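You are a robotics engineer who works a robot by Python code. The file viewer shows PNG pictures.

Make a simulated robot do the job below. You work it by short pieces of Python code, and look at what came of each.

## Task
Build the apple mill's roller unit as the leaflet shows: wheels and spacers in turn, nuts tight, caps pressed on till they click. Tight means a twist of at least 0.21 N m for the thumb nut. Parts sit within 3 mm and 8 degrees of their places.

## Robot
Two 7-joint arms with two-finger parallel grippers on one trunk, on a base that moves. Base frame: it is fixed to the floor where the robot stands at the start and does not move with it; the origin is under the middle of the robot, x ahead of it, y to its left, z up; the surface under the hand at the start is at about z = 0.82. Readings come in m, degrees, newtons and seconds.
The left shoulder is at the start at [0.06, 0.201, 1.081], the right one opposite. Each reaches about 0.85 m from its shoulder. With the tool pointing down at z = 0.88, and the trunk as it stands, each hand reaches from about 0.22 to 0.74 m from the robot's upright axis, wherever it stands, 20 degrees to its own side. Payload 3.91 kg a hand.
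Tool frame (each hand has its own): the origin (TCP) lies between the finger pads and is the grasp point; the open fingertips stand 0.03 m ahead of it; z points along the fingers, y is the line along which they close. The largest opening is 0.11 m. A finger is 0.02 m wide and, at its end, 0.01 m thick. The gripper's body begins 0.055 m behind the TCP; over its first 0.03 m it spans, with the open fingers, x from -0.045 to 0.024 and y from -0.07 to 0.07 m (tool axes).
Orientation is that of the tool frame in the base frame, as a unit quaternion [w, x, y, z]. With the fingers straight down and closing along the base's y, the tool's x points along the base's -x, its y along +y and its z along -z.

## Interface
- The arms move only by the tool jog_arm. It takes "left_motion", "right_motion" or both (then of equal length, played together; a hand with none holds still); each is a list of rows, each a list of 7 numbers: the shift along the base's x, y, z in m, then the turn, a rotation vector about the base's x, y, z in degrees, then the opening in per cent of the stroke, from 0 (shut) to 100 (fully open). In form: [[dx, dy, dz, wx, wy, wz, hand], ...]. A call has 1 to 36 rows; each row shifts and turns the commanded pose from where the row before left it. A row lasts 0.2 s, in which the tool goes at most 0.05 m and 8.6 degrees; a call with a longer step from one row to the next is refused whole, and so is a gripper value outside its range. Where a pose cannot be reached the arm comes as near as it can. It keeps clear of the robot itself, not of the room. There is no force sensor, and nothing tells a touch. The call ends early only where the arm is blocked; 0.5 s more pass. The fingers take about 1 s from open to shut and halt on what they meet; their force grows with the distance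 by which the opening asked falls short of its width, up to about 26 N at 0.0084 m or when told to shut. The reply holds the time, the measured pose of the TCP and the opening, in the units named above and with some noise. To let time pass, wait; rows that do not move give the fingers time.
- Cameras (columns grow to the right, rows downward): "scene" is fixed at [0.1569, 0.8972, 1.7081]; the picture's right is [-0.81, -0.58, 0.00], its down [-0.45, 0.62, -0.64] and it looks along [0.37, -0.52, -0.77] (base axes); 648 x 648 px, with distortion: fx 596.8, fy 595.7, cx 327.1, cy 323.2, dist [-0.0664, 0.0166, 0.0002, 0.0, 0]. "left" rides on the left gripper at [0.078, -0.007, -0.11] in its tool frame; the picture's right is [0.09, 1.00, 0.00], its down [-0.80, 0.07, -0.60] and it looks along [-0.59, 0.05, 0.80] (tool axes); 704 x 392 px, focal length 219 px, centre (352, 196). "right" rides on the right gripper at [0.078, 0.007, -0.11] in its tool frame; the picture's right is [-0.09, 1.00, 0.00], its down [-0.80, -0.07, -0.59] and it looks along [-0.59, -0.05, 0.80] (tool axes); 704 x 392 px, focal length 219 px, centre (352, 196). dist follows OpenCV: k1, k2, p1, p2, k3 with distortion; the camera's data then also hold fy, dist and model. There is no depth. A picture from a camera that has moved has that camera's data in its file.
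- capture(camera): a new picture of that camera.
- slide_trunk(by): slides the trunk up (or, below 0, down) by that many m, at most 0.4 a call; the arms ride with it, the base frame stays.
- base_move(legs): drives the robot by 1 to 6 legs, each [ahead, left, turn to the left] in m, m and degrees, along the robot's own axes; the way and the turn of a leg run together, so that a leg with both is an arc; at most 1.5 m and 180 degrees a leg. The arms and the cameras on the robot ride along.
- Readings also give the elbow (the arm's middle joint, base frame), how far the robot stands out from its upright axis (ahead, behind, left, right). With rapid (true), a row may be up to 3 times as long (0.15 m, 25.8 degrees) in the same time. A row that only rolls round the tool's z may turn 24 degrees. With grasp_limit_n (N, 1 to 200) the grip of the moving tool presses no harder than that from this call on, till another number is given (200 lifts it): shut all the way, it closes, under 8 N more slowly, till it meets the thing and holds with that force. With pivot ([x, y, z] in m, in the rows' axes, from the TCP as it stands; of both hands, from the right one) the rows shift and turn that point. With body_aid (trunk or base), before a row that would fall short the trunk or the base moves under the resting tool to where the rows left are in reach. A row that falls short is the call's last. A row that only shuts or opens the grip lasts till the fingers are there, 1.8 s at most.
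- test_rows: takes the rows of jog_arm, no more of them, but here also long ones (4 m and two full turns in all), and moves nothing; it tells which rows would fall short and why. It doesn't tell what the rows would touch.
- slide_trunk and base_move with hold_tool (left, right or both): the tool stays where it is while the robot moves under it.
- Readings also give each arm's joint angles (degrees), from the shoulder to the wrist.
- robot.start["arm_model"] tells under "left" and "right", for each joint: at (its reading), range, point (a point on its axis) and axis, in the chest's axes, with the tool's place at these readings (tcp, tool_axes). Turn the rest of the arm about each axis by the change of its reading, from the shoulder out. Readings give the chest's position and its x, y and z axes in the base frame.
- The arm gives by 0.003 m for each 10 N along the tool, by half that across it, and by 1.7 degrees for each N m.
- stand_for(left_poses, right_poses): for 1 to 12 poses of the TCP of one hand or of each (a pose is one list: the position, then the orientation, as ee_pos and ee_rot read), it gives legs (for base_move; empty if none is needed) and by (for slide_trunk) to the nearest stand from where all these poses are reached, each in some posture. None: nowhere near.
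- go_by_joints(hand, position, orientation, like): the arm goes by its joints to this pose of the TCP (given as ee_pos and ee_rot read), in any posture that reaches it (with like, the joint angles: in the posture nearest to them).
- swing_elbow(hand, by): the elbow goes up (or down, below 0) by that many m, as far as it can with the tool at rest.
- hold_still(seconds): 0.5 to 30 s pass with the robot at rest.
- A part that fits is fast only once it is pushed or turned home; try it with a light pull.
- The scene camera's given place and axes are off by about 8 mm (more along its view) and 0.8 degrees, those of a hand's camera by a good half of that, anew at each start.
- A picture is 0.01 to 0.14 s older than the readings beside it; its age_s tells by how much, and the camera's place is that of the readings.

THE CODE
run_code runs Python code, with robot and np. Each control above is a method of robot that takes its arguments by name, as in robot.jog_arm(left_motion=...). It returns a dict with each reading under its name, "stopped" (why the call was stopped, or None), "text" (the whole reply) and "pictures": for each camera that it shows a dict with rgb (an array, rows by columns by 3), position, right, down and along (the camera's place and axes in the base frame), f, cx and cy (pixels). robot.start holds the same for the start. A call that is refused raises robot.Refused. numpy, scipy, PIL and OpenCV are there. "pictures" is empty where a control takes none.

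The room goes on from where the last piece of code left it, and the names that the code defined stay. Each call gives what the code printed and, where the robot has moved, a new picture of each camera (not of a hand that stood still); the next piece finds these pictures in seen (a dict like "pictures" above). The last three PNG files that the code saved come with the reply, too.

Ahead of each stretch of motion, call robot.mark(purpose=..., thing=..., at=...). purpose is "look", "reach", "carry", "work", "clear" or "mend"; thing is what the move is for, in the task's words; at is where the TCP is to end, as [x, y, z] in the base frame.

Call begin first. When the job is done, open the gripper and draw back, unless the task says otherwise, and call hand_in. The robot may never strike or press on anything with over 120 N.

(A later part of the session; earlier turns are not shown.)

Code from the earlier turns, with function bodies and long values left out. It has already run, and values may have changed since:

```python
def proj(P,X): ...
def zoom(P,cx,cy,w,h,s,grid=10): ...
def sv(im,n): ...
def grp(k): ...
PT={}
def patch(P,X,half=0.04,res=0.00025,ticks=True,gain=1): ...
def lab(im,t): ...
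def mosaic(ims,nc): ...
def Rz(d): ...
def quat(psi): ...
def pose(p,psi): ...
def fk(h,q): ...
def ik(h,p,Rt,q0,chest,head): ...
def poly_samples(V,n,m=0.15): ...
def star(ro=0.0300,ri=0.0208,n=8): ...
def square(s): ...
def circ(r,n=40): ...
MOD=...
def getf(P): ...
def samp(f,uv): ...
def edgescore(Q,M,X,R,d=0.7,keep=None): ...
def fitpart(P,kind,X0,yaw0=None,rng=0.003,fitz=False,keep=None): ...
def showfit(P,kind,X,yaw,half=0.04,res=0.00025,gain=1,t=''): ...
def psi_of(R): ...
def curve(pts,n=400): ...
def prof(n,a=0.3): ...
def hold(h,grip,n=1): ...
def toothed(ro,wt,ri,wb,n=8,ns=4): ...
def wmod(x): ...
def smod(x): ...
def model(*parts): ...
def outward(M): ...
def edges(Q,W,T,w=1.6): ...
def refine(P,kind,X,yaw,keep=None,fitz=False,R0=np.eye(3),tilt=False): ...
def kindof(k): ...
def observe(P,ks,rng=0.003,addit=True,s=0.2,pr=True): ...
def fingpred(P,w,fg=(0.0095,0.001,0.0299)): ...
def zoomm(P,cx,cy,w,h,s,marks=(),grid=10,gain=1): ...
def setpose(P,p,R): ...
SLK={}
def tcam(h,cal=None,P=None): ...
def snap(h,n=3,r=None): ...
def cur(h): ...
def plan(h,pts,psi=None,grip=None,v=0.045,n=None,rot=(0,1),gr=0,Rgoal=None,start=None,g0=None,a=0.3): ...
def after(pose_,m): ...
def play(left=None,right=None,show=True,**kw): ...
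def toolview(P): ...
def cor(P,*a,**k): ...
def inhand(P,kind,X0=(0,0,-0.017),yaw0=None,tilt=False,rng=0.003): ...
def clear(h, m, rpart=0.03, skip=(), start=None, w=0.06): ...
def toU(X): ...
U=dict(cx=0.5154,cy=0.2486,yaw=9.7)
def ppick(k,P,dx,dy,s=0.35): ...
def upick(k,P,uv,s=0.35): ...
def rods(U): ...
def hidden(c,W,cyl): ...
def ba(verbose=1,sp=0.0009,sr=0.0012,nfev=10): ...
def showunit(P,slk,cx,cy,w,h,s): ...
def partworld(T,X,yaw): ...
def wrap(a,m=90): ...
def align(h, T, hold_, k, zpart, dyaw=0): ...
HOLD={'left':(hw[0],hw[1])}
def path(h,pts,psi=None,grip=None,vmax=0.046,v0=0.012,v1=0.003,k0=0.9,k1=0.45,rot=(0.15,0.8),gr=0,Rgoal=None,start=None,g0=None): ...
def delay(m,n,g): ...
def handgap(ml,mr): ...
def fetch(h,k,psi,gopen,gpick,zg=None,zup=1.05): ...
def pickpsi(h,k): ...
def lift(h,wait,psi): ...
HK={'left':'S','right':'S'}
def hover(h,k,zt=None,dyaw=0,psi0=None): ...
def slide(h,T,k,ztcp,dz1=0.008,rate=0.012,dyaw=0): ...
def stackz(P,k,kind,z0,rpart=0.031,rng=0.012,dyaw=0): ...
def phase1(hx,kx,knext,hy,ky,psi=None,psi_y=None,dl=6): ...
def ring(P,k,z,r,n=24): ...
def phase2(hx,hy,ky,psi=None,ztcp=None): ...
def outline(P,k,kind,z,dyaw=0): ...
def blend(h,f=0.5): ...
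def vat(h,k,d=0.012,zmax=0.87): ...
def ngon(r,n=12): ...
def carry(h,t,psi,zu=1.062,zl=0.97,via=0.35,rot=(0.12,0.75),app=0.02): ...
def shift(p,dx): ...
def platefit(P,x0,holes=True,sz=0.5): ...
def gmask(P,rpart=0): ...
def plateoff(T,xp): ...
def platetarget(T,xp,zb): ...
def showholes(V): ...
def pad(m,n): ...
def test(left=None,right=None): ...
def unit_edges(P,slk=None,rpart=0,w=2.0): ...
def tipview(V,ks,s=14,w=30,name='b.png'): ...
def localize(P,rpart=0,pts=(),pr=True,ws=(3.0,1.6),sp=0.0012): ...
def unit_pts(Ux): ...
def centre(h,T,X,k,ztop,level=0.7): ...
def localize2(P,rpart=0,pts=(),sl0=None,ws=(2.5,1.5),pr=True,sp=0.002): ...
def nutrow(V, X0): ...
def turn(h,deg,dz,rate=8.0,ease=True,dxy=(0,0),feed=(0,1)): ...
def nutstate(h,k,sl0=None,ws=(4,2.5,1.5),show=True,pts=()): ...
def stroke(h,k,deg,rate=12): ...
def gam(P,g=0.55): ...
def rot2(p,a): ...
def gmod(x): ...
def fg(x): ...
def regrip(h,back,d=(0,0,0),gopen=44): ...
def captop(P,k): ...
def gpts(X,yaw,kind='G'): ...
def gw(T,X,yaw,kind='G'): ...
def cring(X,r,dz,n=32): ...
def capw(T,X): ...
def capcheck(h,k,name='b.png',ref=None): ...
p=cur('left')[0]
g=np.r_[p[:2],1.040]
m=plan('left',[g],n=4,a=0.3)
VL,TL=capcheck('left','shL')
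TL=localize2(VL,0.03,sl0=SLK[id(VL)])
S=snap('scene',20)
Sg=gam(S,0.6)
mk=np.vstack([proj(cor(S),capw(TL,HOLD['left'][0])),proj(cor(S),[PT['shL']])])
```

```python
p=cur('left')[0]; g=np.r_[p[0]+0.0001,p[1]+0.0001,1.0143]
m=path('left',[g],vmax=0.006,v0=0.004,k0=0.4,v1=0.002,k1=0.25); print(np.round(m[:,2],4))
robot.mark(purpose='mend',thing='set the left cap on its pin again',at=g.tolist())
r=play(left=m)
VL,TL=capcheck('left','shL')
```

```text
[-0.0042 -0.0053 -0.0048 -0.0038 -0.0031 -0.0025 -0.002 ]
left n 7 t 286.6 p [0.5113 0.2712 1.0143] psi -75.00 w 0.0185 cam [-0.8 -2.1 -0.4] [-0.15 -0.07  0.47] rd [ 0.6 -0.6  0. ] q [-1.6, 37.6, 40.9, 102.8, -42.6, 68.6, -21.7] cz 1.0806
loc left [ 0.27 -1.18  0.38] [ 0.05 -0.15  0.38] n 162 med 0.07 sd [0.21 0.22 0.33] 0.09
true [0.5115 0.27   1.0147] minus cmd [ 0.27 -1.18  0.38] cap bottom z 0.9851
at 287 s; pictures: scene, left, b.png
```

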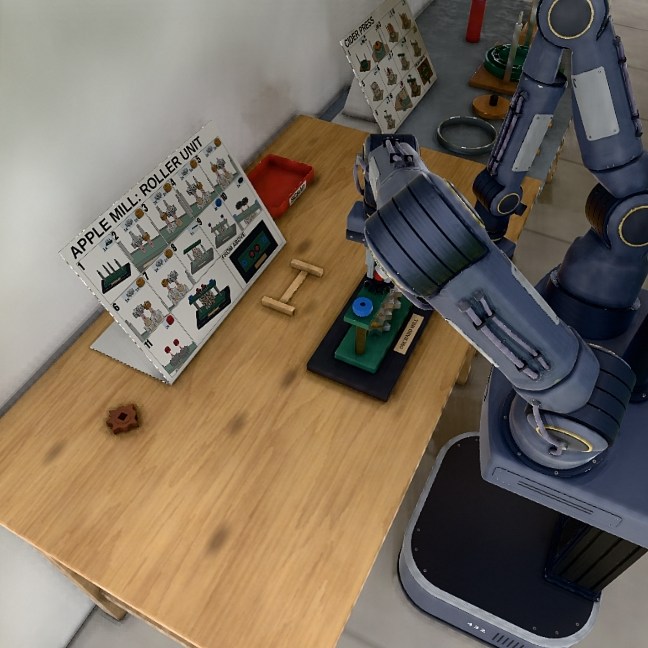

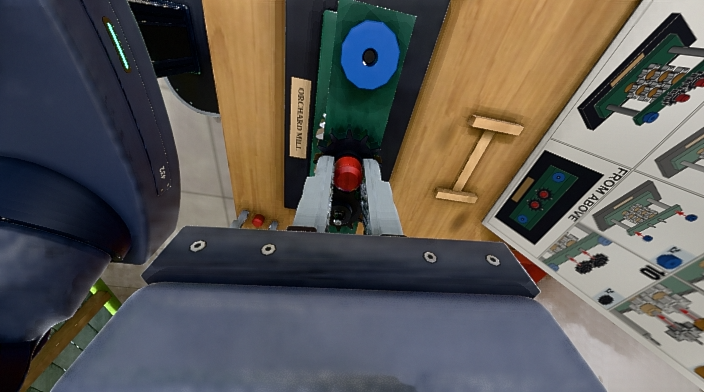

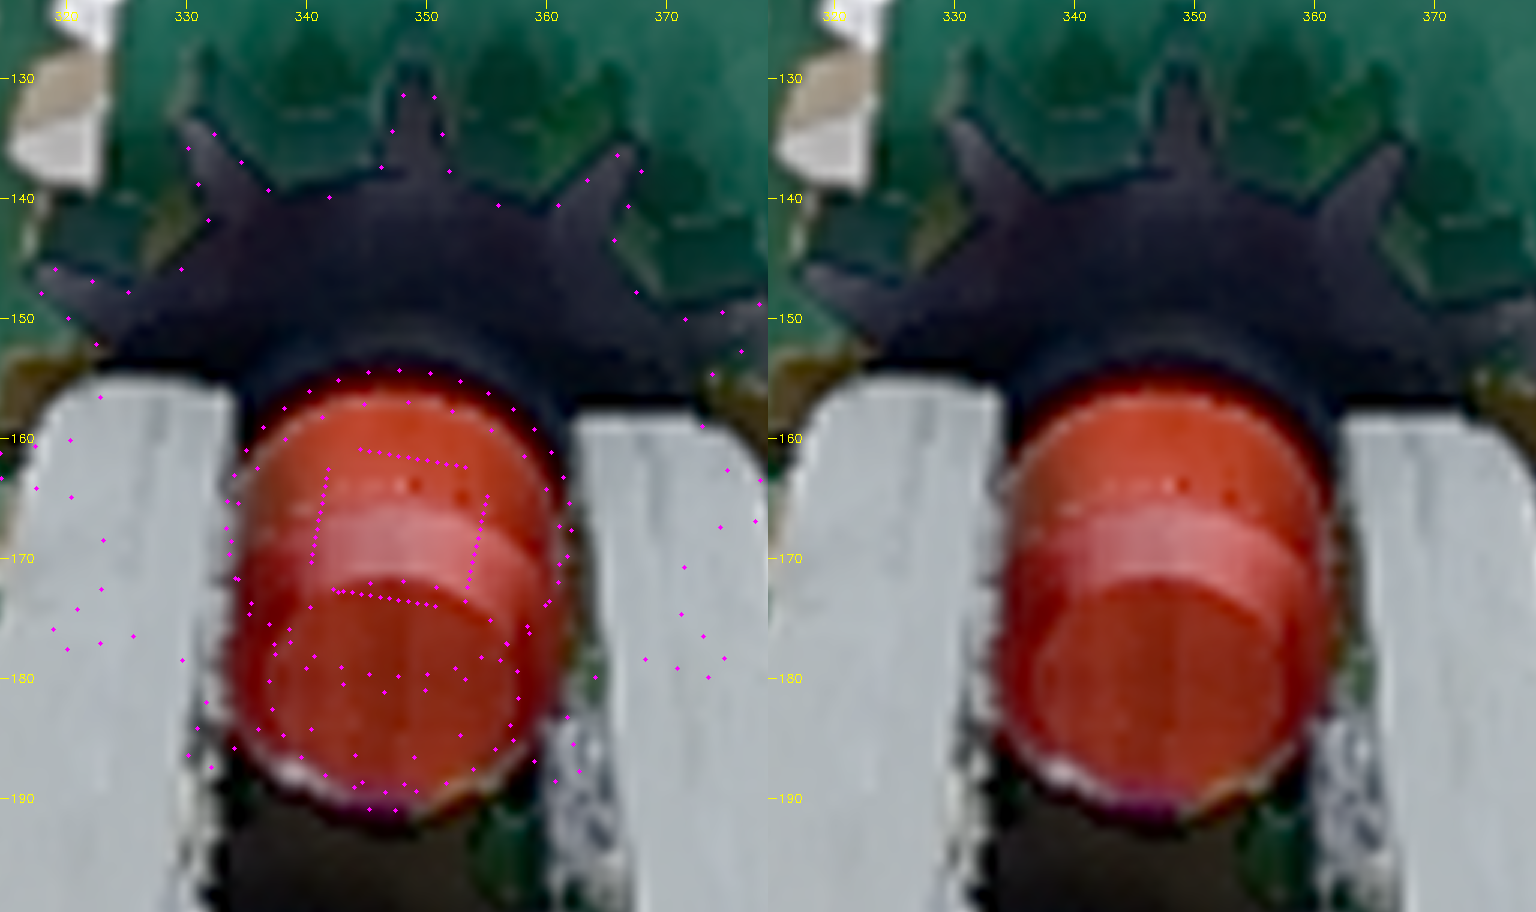

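```python
p=cur('left')[0]
up=plan('left',[np.r_[0.5113,0.2714,1.034]],grip=27,n=3,a=0.3)
st=after(cur('left'),up)
g=np.r_[0.5113,0.2714,1.0280]
dn=plan('left',[g],grip=0,start=st,n=3,a=0.01)
m=np.vstack([hold('left',27),up,hold('left',0),dn]); print(np.round(m,4))
robot.mark(purpose='work',thing='press the left cap home with the fingertips',at=g.tolist())
r=play(left=m)
def presscheck(h,k,name='b.png',ztop=0.9995):
    Vv=snap(h,12); T_=localize2(Vv,0.03); print('true',T_[0],'minus cmd',np.round((T_[0]-cur(h)[0])*1e3,2),'tips z %.4f'%(T_[0][2]-0.03))
    Qw=cor(Vv,slk=SLK[id(Vv)]); X=np.r_[PT[k][:2],ztop]
    mk=proj(Qw,np.vstack([gpts(np.r_[PT[k][:2],0.9838],U['yaw'])[MOD['G'][2]!=1],cring(X,0.0099,-0.003,24),cring(X,0.0099,-0.0155,24)]))
    cx=347 if h=='left' else 350
    sv(np.hstack([zoomm(gam(Vv,0.55),cx,152,64,70,12,mk),zoom(gam(Vv,0.55),cx,152,64,70,12)]),name); return Vv,T_
VLa,TLa=presscheck('left','shL')
Sa=snap('scene',20); sv(zoom(gam(Sa,0.6),379,274,40,46,18,grid=5),'a.png')
```

```text
[[ 0.      0.      0.      0.      0.      0.     27.    ]
 [ 0.      0.0001  0.006   0.      0.      0.     27.    ]
 [ 0.      0.0001  0.0078  0.      0.      0.     27.    ]
 [ 0.      0.0001  0.006   0.      0.      0.     27.    ]
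 [ 0.      0.      0.      0.      0.      0.      0.    ]
 [ 0.      0.     -0.002   0.      0.      0.      0.    ]
 [-0.      0.     -0.002   0.      0.      0.      0.    ]
 [ 0.      0.     -0.002   0.      0.      0.      0.    ]]
left n 8 t 289.4 p [0.5113 0.2714 1.028 ] psi -75.00 w 0.0 cam [-1.7  0.6  3.2] [-0.1  -0.04  0.46] rd [-1.8 -0.1  3.4] q [-0.7, 36.7, 43.1, 101.6, -41.8, 71.3, -22.3] cz 1.0816
loc left [-0.66 -0.12  2.91] [ 0.06 -0.09  0.34] n 171 med 0.06 sd [0.23 0.21 0.37] 0.09
true [0.5106 0.2713 1.0309] minus cmd [-0.66 -0.12  2.91] tips z 1.0009
at 289 s; pictures: scene, left, b.png, a.png
```

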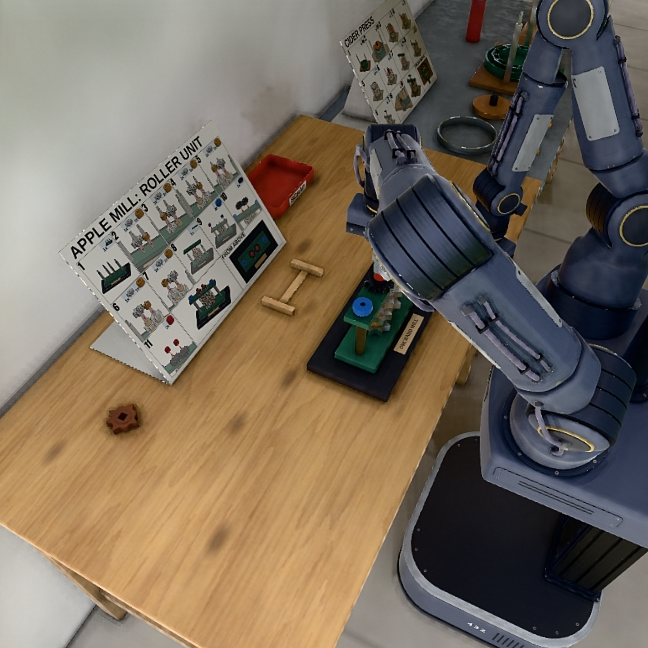

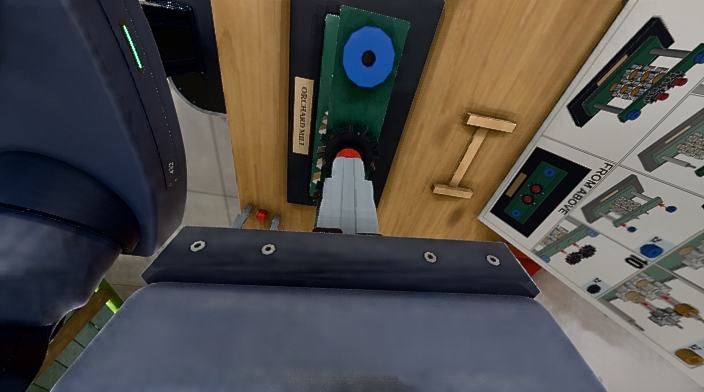

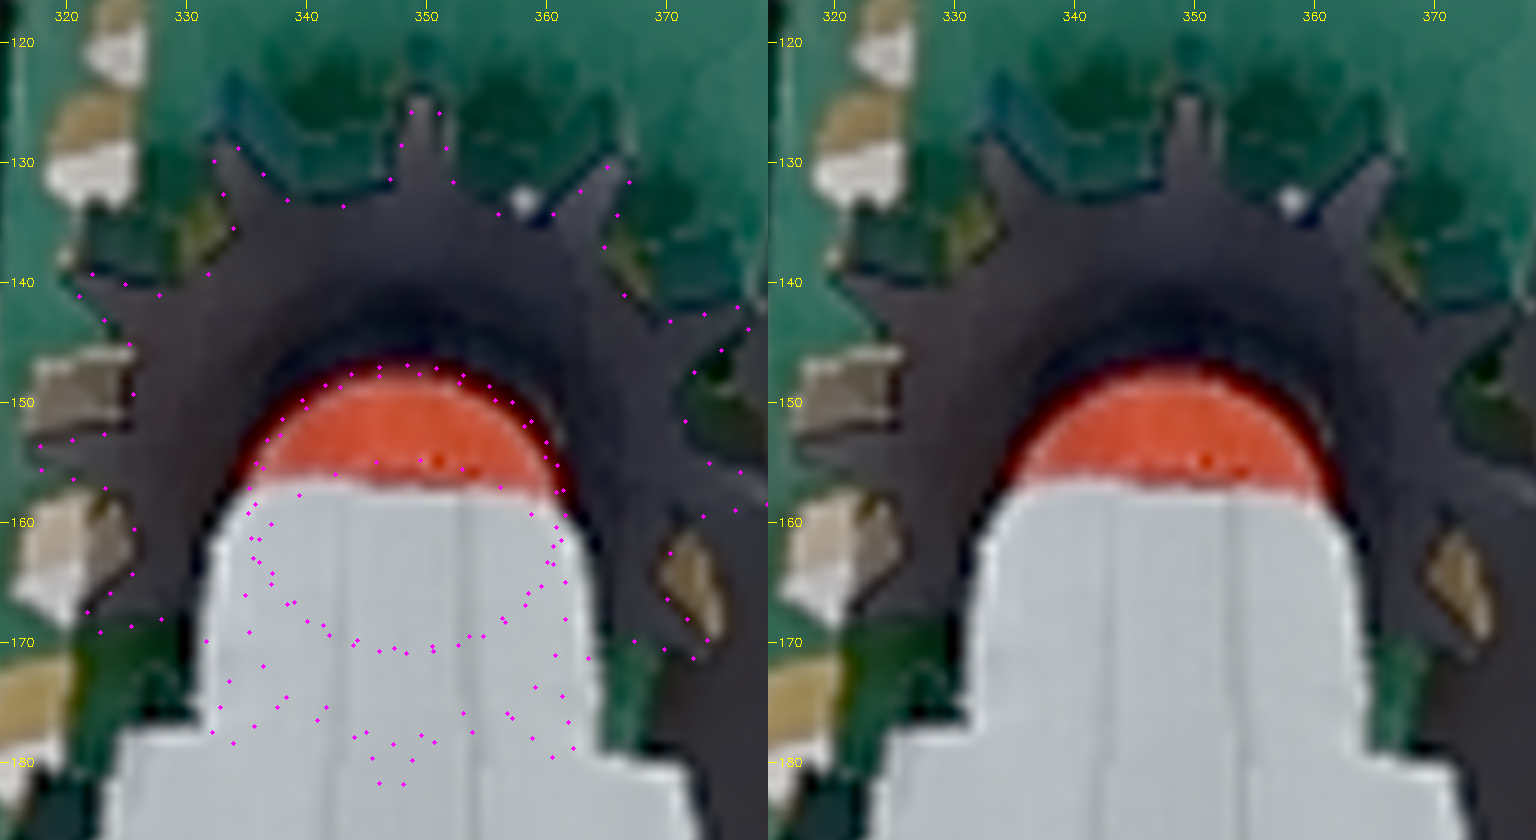

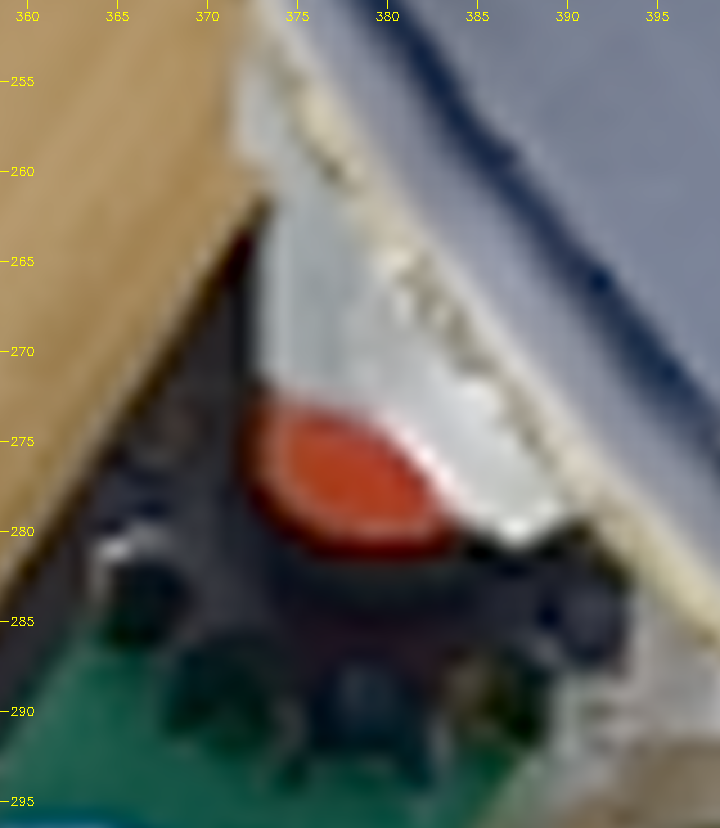

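```python
p=cur('left')[0]; g=np.r_[p[:2],1.018]
m=plan('left',[g],n=5,a=0.01)
robot.mark(purpose='work',thing='press the left cap home with the fingertips',at=g.tolist())
r=play(left=m)
VLb,TLb=presscheck('left','shL')
Sb=snap('scene',20); sv(np.hstack([zoom(gam(Sa,0.6),379,274,40,46,18,grid=5),zoom(gam(Sb,0.6),379,274,40,46,18,grid=5)]),'a.png')
```

```text
left n 5 t 290.6 p [0.5113 0.2714 1.018 ] psi -75.00 w 0.0 cam [-2.  -1.  12.7] [-0.12 -0.18  0.53] rd [-1.7 -0.4 13.2] q [-0.8, 36.8, 42.9, 101.5, -42.0, 71.1, -22.2] cz 1.0823
loc left [-0.77  1.61  3.31] [-1.05  0.04  0.48] n 170 med 0.16 sd [0.31 0.21 0.55] 0.1
true [0.5105 0.273  1.0213] minus cmd [-0.77  1.61  3.31] tips z 0.9913
at 291 s; pictures: scene, b.png, a.png
```

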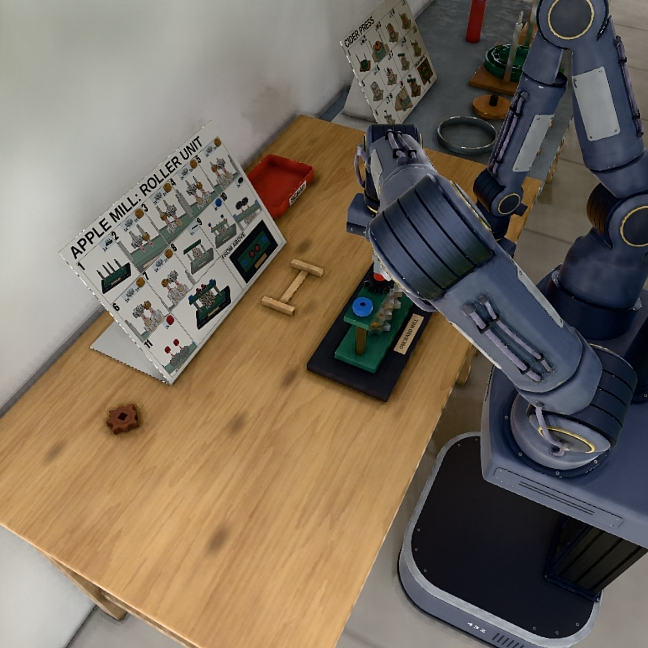

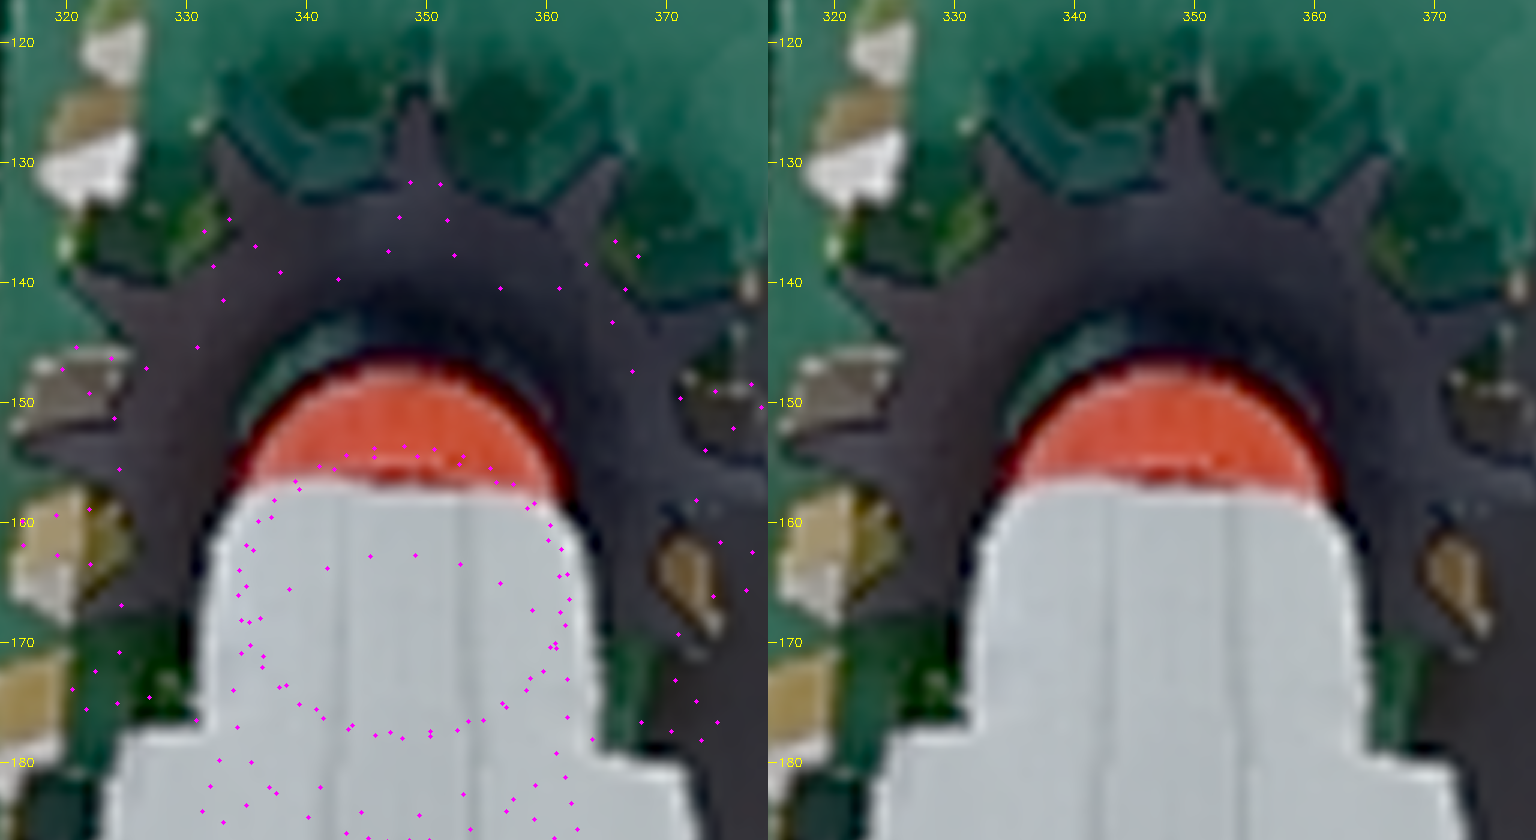

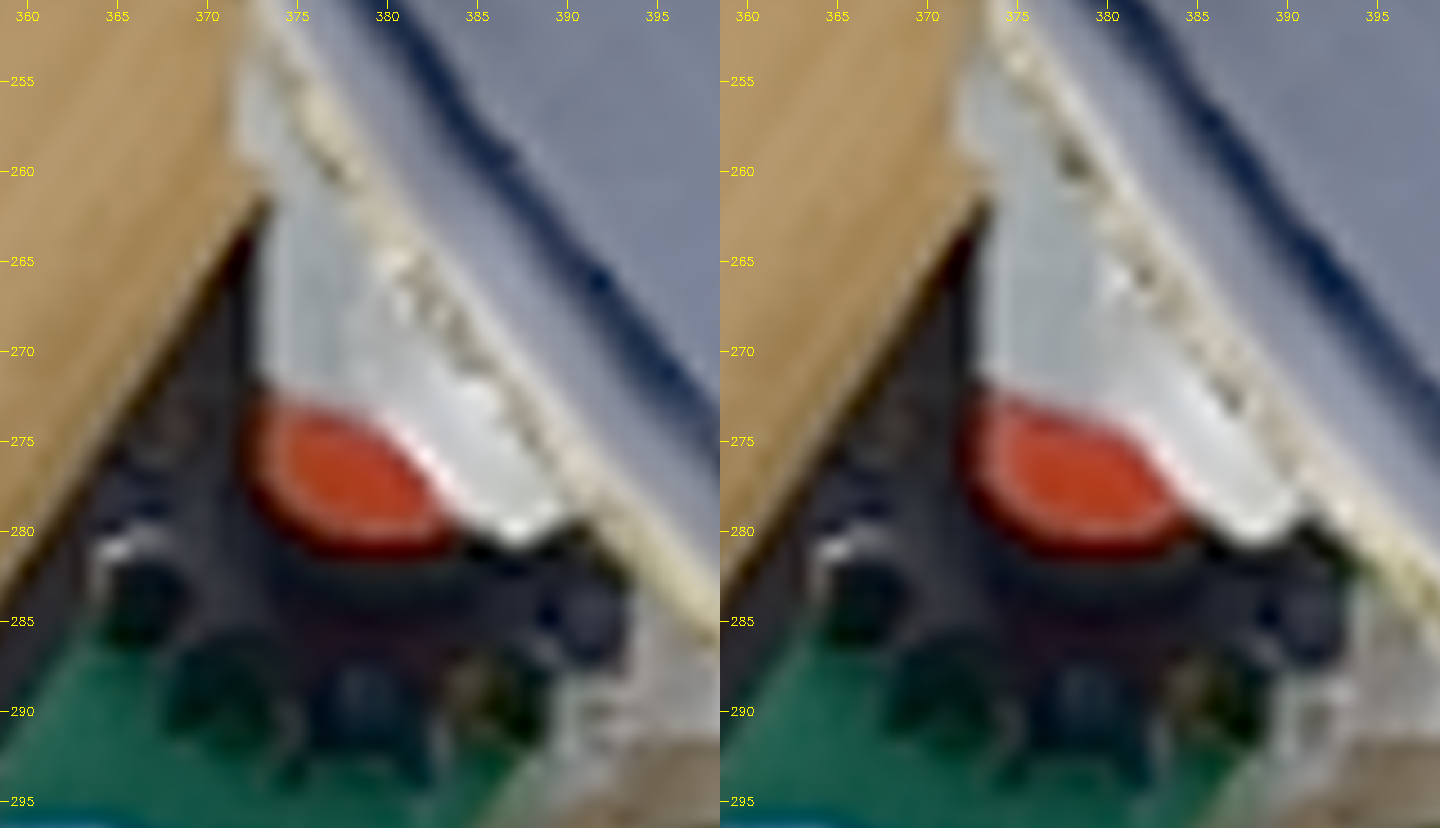

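```python
p=cur('left')[0]
up=plan('left',[np.r_[0.5113,0.2713,1.034]],grip=0,n=3,a=0.2)
st=after(cur('left'),up)
dn=plan('left',[np.r_[0.5113,0.2713,1.0175]],grip=28,start=st,n=3,a=0.3)
m=np.vstack([up,hold('left',28),dn]); print(np.round(m,4))
robot.mark(purpose='work',thing='try the left cap with a light pull',at=[0.5113,0.2713,1.0235])
r=play(left=m)
HOLD['left']=(np.array([0.0,0,-0.0175]),0)
V0,T0=capcheck('left','shL','a.png')
r=play(left=hold('left',0),grasp_limit_n=4)
V1,T1=capcheck('left','shL','b.png')
```

```text
[[ 0.     -0.      0.0053  0.      0.      0.      0.    ]
 [ 0.     -0.      0.0055  0.      0.      0.      0.    ]
 [ 0.     -0.      0.0053  0.      0.      0.      0.    ]
 [ 0.      0.      0.      0.      0.      0.     28.    ]
 [ 0.      0.     -0.005   0.      0.      0.     28.    ]
 [ 0.      0.     -0.0065  0.      0.      0.     28.    ]
 [ 0.      0.     -0.005   0.      0.      0.     28.    ]]
left n 7 t 292.7 p [0.5113 0.2713 1.0175] psi -75.00 w 0.0309 cam [-1.3 -0.3 -1.3] [0.02 0.15 0.5 ] rd [-1.7 -1.2 -1. ] q [-1.0, 37.7, 41.8, 102.8, -42.8, 69.3, -21.4] cz 1.0816
loc left [-0.84 -0.64 -0.69] [0.25 0.05 0.41] n 151 med 0.07 sd [0.21 0.21 0.35] 0.1
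true [0.5105 0.2707 1.0168] minus cmd [-0.84 -0.64 -0.69] cap bottom z 0.9838
left n 1 t 294.4 p [0.5113 0.2713 1.0175] psi -75.00 w 0.0195 cam [-0.5 -0.8 -0.8] [-0.38  0.17  0.36] rd [ 0.2 -1.1 -1.1] q [-0.8, 37.7, 41.8, 102.8, -42.7, 68.9, -21.7] cz 1.0816
loc left [ 0.05 -0.8  -1.  ] [-0.    0.07  0.44] n 160 med 0.07 sd [0.2  0.19 0.33] 0.09
true [0.5114 0.2705 1.0165] minus cmd [ 0.05 -0.8  -1.  ] cap bottom z 0.9835
at 294 s; pictures: scene, left, a.png, b.png
```

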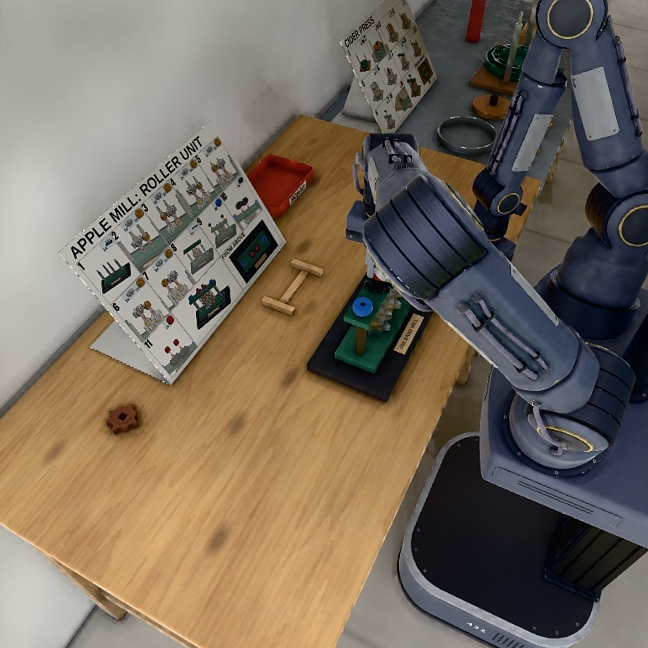

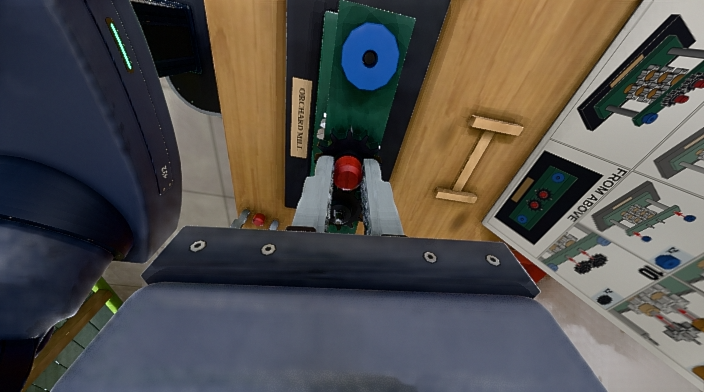

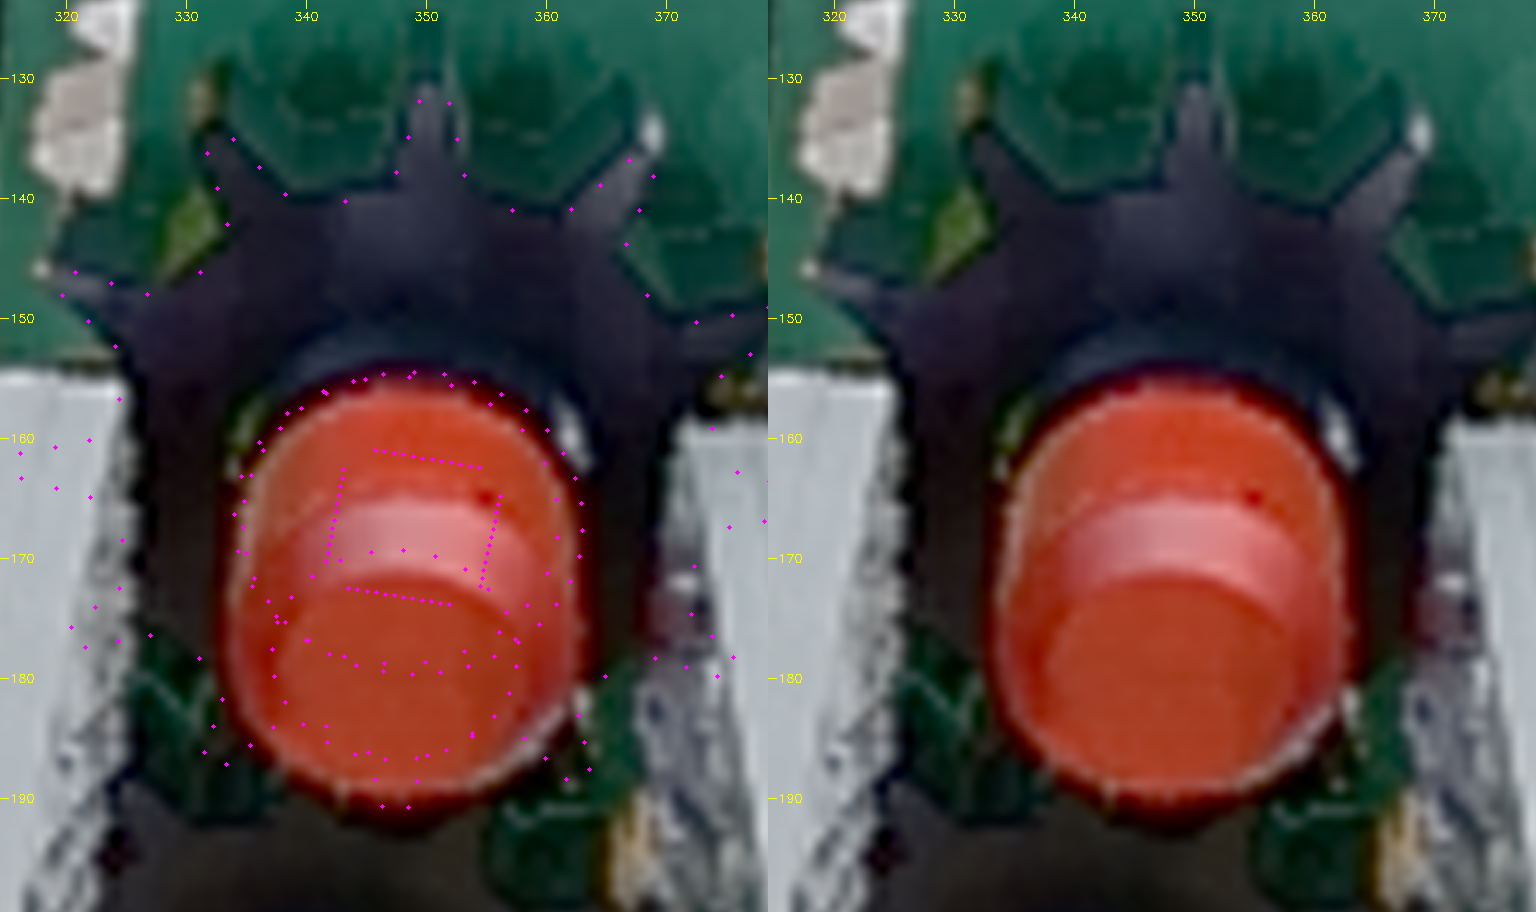

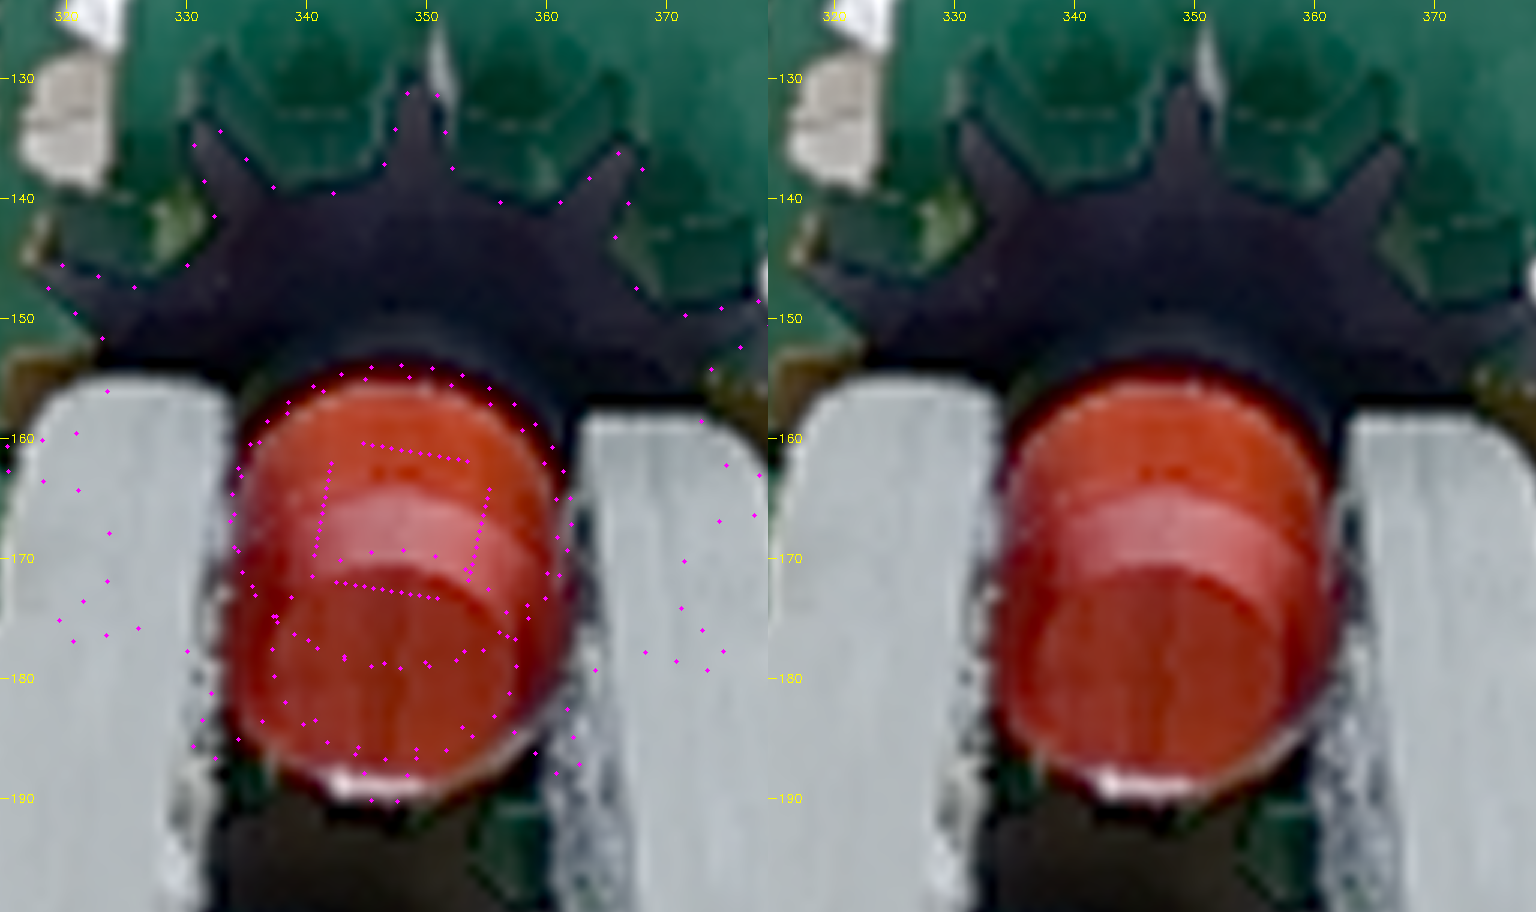

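```python
p=cur('left')[0]
r=play(left=plan('left',[p+[0,0,0.006]],n=4,a=0.01))
V2,T2=capcheck('left','shL','b.png')
Sc=snap('scene',20); sv(np.hstack([zoom(gam(Sb,0.6),379,274,40,46,18,grid=5),zoom(gam(Sc,0.6),379,274,40,46,18,grid=5)]),'a.png')
```

```text
left n 4 t 295.4 p [0.5113 0.2713 1.0235] psi -75.00 w 0.0195 cam [-0.5 -0.3 -1.2] [-0.36  0.2   0.58] rd [-0.8 -1.3 -0.9] q [-0.8, 37.3, 42.0, 102.5, -42.2, 69.6, -22.0] cz 1.0816
loc left [-0.14 -0.38 -2.54] [-0.08  0.04  0.46] n 163 med 0.08 sd [0.22 0.2  0.35] 0.09
true [0.5112 0.2709 1.021 ] minus cmd [-0.14 -0.38 -2.54] cap bottom z 0.9880
at 295 s; pictures: scene, left, b.png, a.png
```

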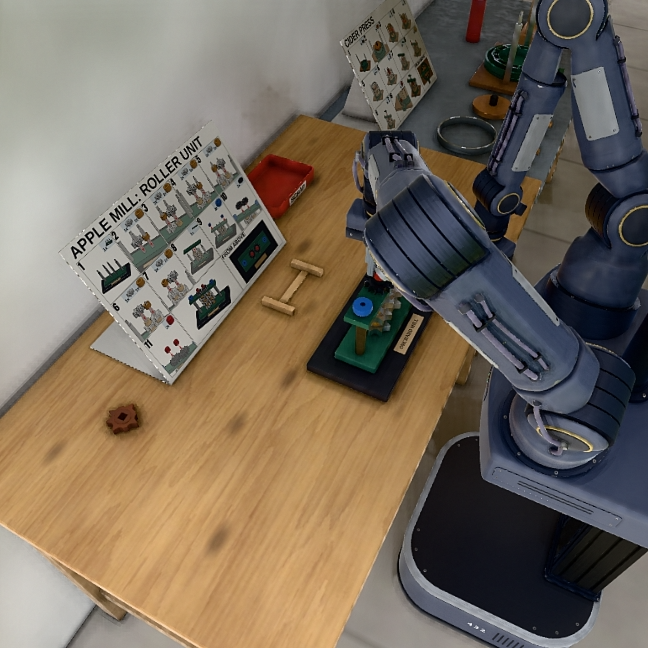

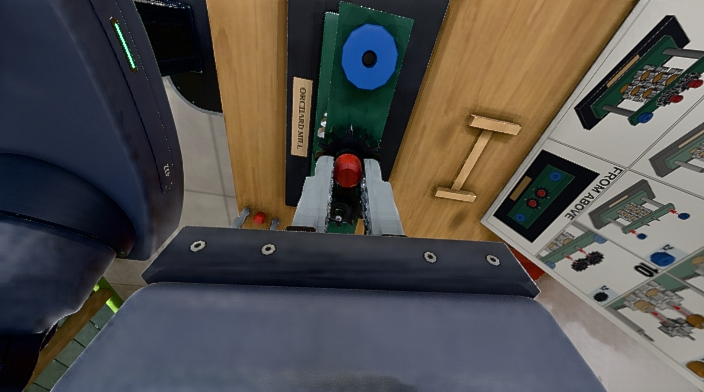

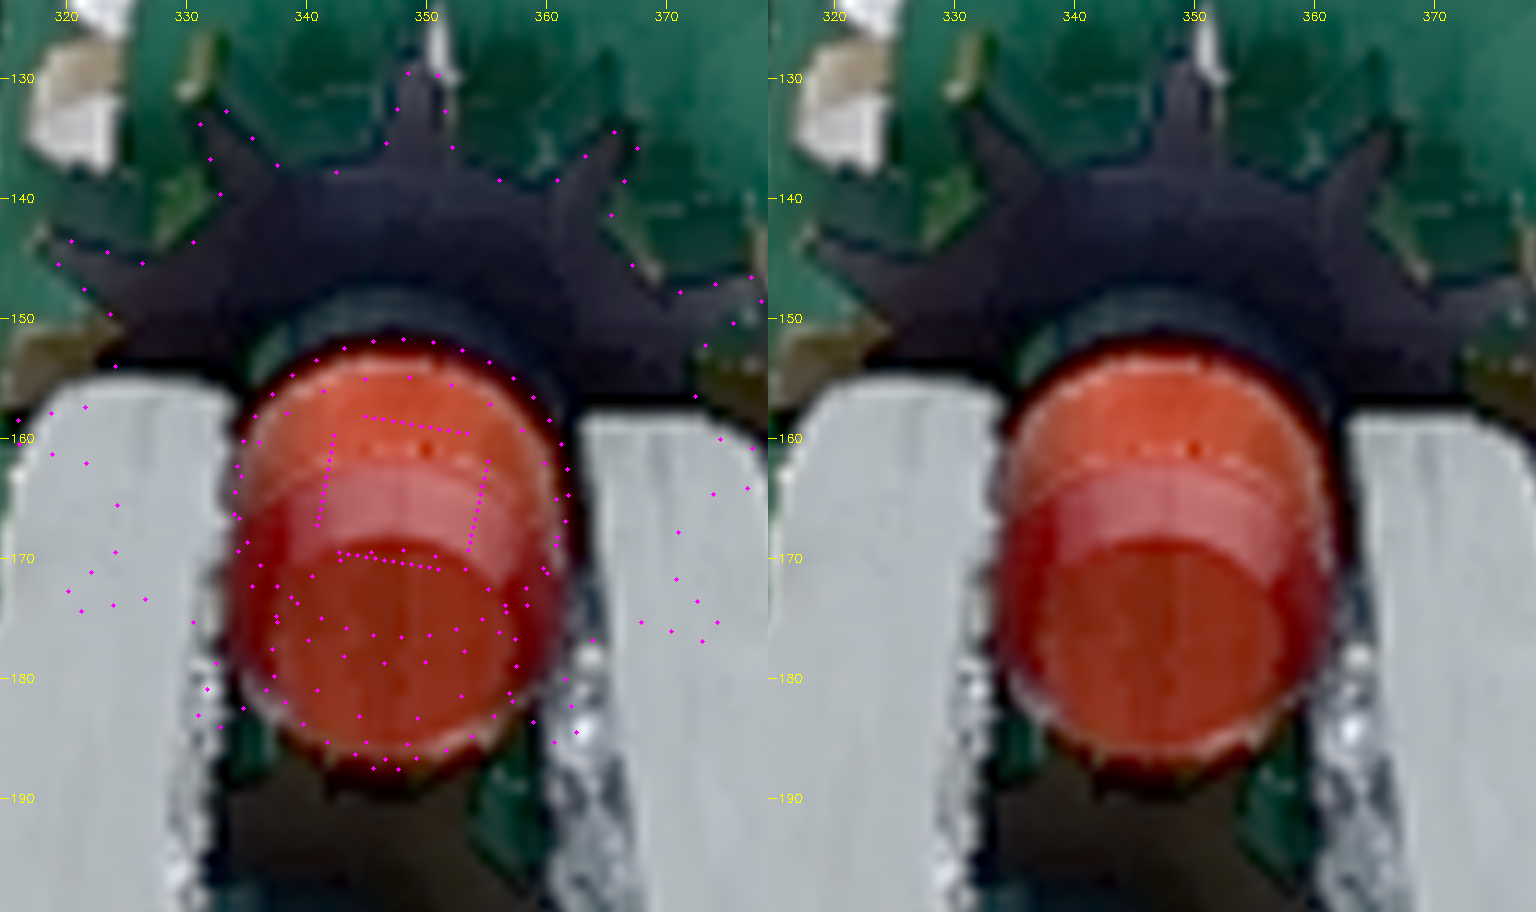

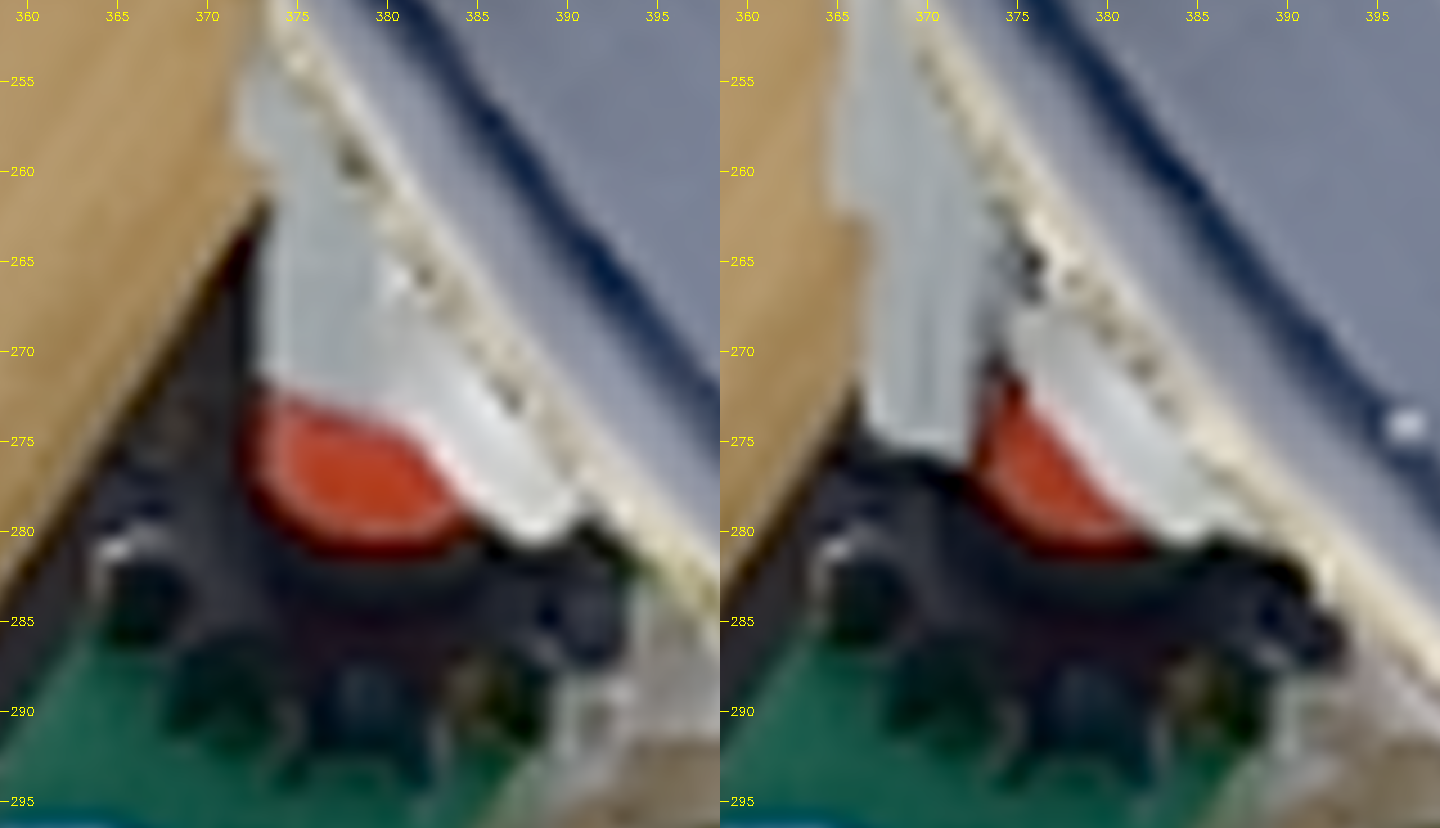

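```python
robot.mark(purpose='reach',thing='right cap (left hand lets go)',at=cur('right')[0].tolist())
r=play(left=hold('left',45),right=hold('right',0),grasp_limit_n=14)
V=snap('right',10); print(inhand(V,'top',(-0.001,0,-0.0175),0))
Q=toolview(V); X=np.array([-0.001,0,-0.0175])
sv(np.hstack([zoomm(gam(V,0.7),351,169,50,50,14,proj(Q,np.vstack([cring(X,0.0069,0),cring(X,0.0099,-0.003),cring(X,0.0099,-0.0155)]))),zoom(gam(V,0.7),351,169,50,50,14)]),'c.png')
HOLD['right']=(X,0); HK['right']='top'
psiR=88
tR=np.r_[PT['shR'][:2]-(Rz(psiR)@X)[:2],1.0290]-np.array([-0.0008,-0.0004,0])
mr=carry('right',tR,psiR,zu=1.066,via=0.4,zl=0.985)
p=cur('left')[0]; gl=np.array([0.44,0.60,1.03])
ml=path('left',[p+[0,0,0.025],np.r_[p[0]-0.006,p[1]+0.03,1.066],np.r_[0.48,0.42,1.062],gl],-60,45,v1=0.012,k1=0.7,rot=(0.3,1))
print(np.round(mr,4)); print(np.round(ml,4)); print(clear('right',mr,0.011,skip=('shR',),w=0.02)); print(clear('left',ml,0,w=0.05)); print(handgap(ml,mr)); test(ml,mr)
```

```text
left n 1 t 297.2 p [0.5113 0.2713 1.0235] psi -75.00 w 0.0495 cam [-0.5 -0.5 -1.3] [-0.36  0.22  0.43] rd [ 0.4 -0.5 -1.1] q [-0.9, 37.2, 42.1, 102.2, -42.0, 69.9, -22.1] cz 1.0817
right n 1 t 297.2 p [0.4242 0.0327 0.8538] psi 80.00 w 0.0189 cam [ 0.1  1.1 -0.4] [-0.01 -0.05  0.15] rd [-0.5  1.1 -0.3] q [-22.9, 34.9, -23.8, 141.5, -44.6, 9.7, -23.4] cz 1.0817
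in hand [ -1.57   0.06 -17.5 ] -7.02 {'med': 0.16, 'n': 32, 'size': array([-0.01]), 'tilt': array([-0., -0.])} | free z [ -1.49   0.06 -17.62] -7.3 {'med': 0.143, 'n': 32, 'size': array([-0.]), 'tilt': array([-0., -0.])}
(array([-0.0016,  0.0001, -0.0175]), np.float64(-7.015344422422203), array([-0.0015,  0.0001, -0.0176]), np.float64(-7.299782823622961))
[[ 0.0002  0.0005  0.0192  0.      0.      0.      0.    ]
 [ 0.0023  0.0046  0.0407  0.0004  0.0001  0.2541  0.    ]
 [ 0.0055  0.0112  0.0438  0.002   0.0005  1.2895  0.    ]
 [ 0.0087  0.0178  0.041   0.0026  0.0007  1.7184  0.    ]
 [ 0.0123  0.025   0.036   0.0028  0.0008  1.8409  0.    ]
 [ 0.0167  0.034   0.0247  0.0025  0.0007  1.6568  0.    ]
 [ 0.0195  0.0396  0.0084  0.0018  0.0005  1.157   0.    ]
 [ 0.0153  0.031   0.0002  0.0001  0.      0.0832  0.    ]
 [ 0.0104  0.0212 -0.0018  0.      0.      0.      0.    ]
 [ 0.0047  0.0095 -0.0093  0.      0.      0.      0.    ]
 [ 0.      0.     -0.0112  0.      0.      0.      0.    ]
 [ 0.      0.     -0.0077  0.      0.      0.      0.    ]
 [ 0.     -0.     -0.0053  0.      0.      0.      0.    ]
 [ 0.      0.     -0.0036  0.      0.      0.      0.    ]]
[[-0.0007  0.0035  0.017   0.     -0.      0.     45.    ]
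 [-0.0064  0.0308  0.0177  0.     -0.      0.     45.    ]
 [-0.0088  0.0418  0.0036  0.     -0.      0.     45.    ]
 [-0.009   0.0419 -0.0016  0.0006 -0.0012  1.3514 45.    ]
 [-0.0091  0.0418 -0.0041  0.0011 -0.0022  2.5744 45.    ]
 [-0.0091  0.0416 -0.0054  0.0013 -0.0027  3.092  45.    ]
 [-0.0091  0.0415 -0.0062  0.0013 -0.0027  3.1597 45.    ]
 [-0.0092  0.0414 -0.0068  0.0012 -0.0024  2.775  45.    ]
 [-0.0065  0.0292 -0.005   0.0006 -0.0013  1.4898 45.    ]
 [-0.0034  0.0152 -0.0027  0.0002 -0.0005  0.5576 45.    ]]
[88. 82. 76. 78. 75. 62. 58. 58. 51. 38. 30. 27. 25. 25.]
[ 18.  28.  51.  56.  72. 101. 136. 173. 204. 221.]
[0.26 0.28 0.31 0.33 0.34 0.35 0.35 0.36 0.37 0.38 0.38 0.38 0.38 0.38]
at 297 s; pictures: scene, right, left, c.png
```

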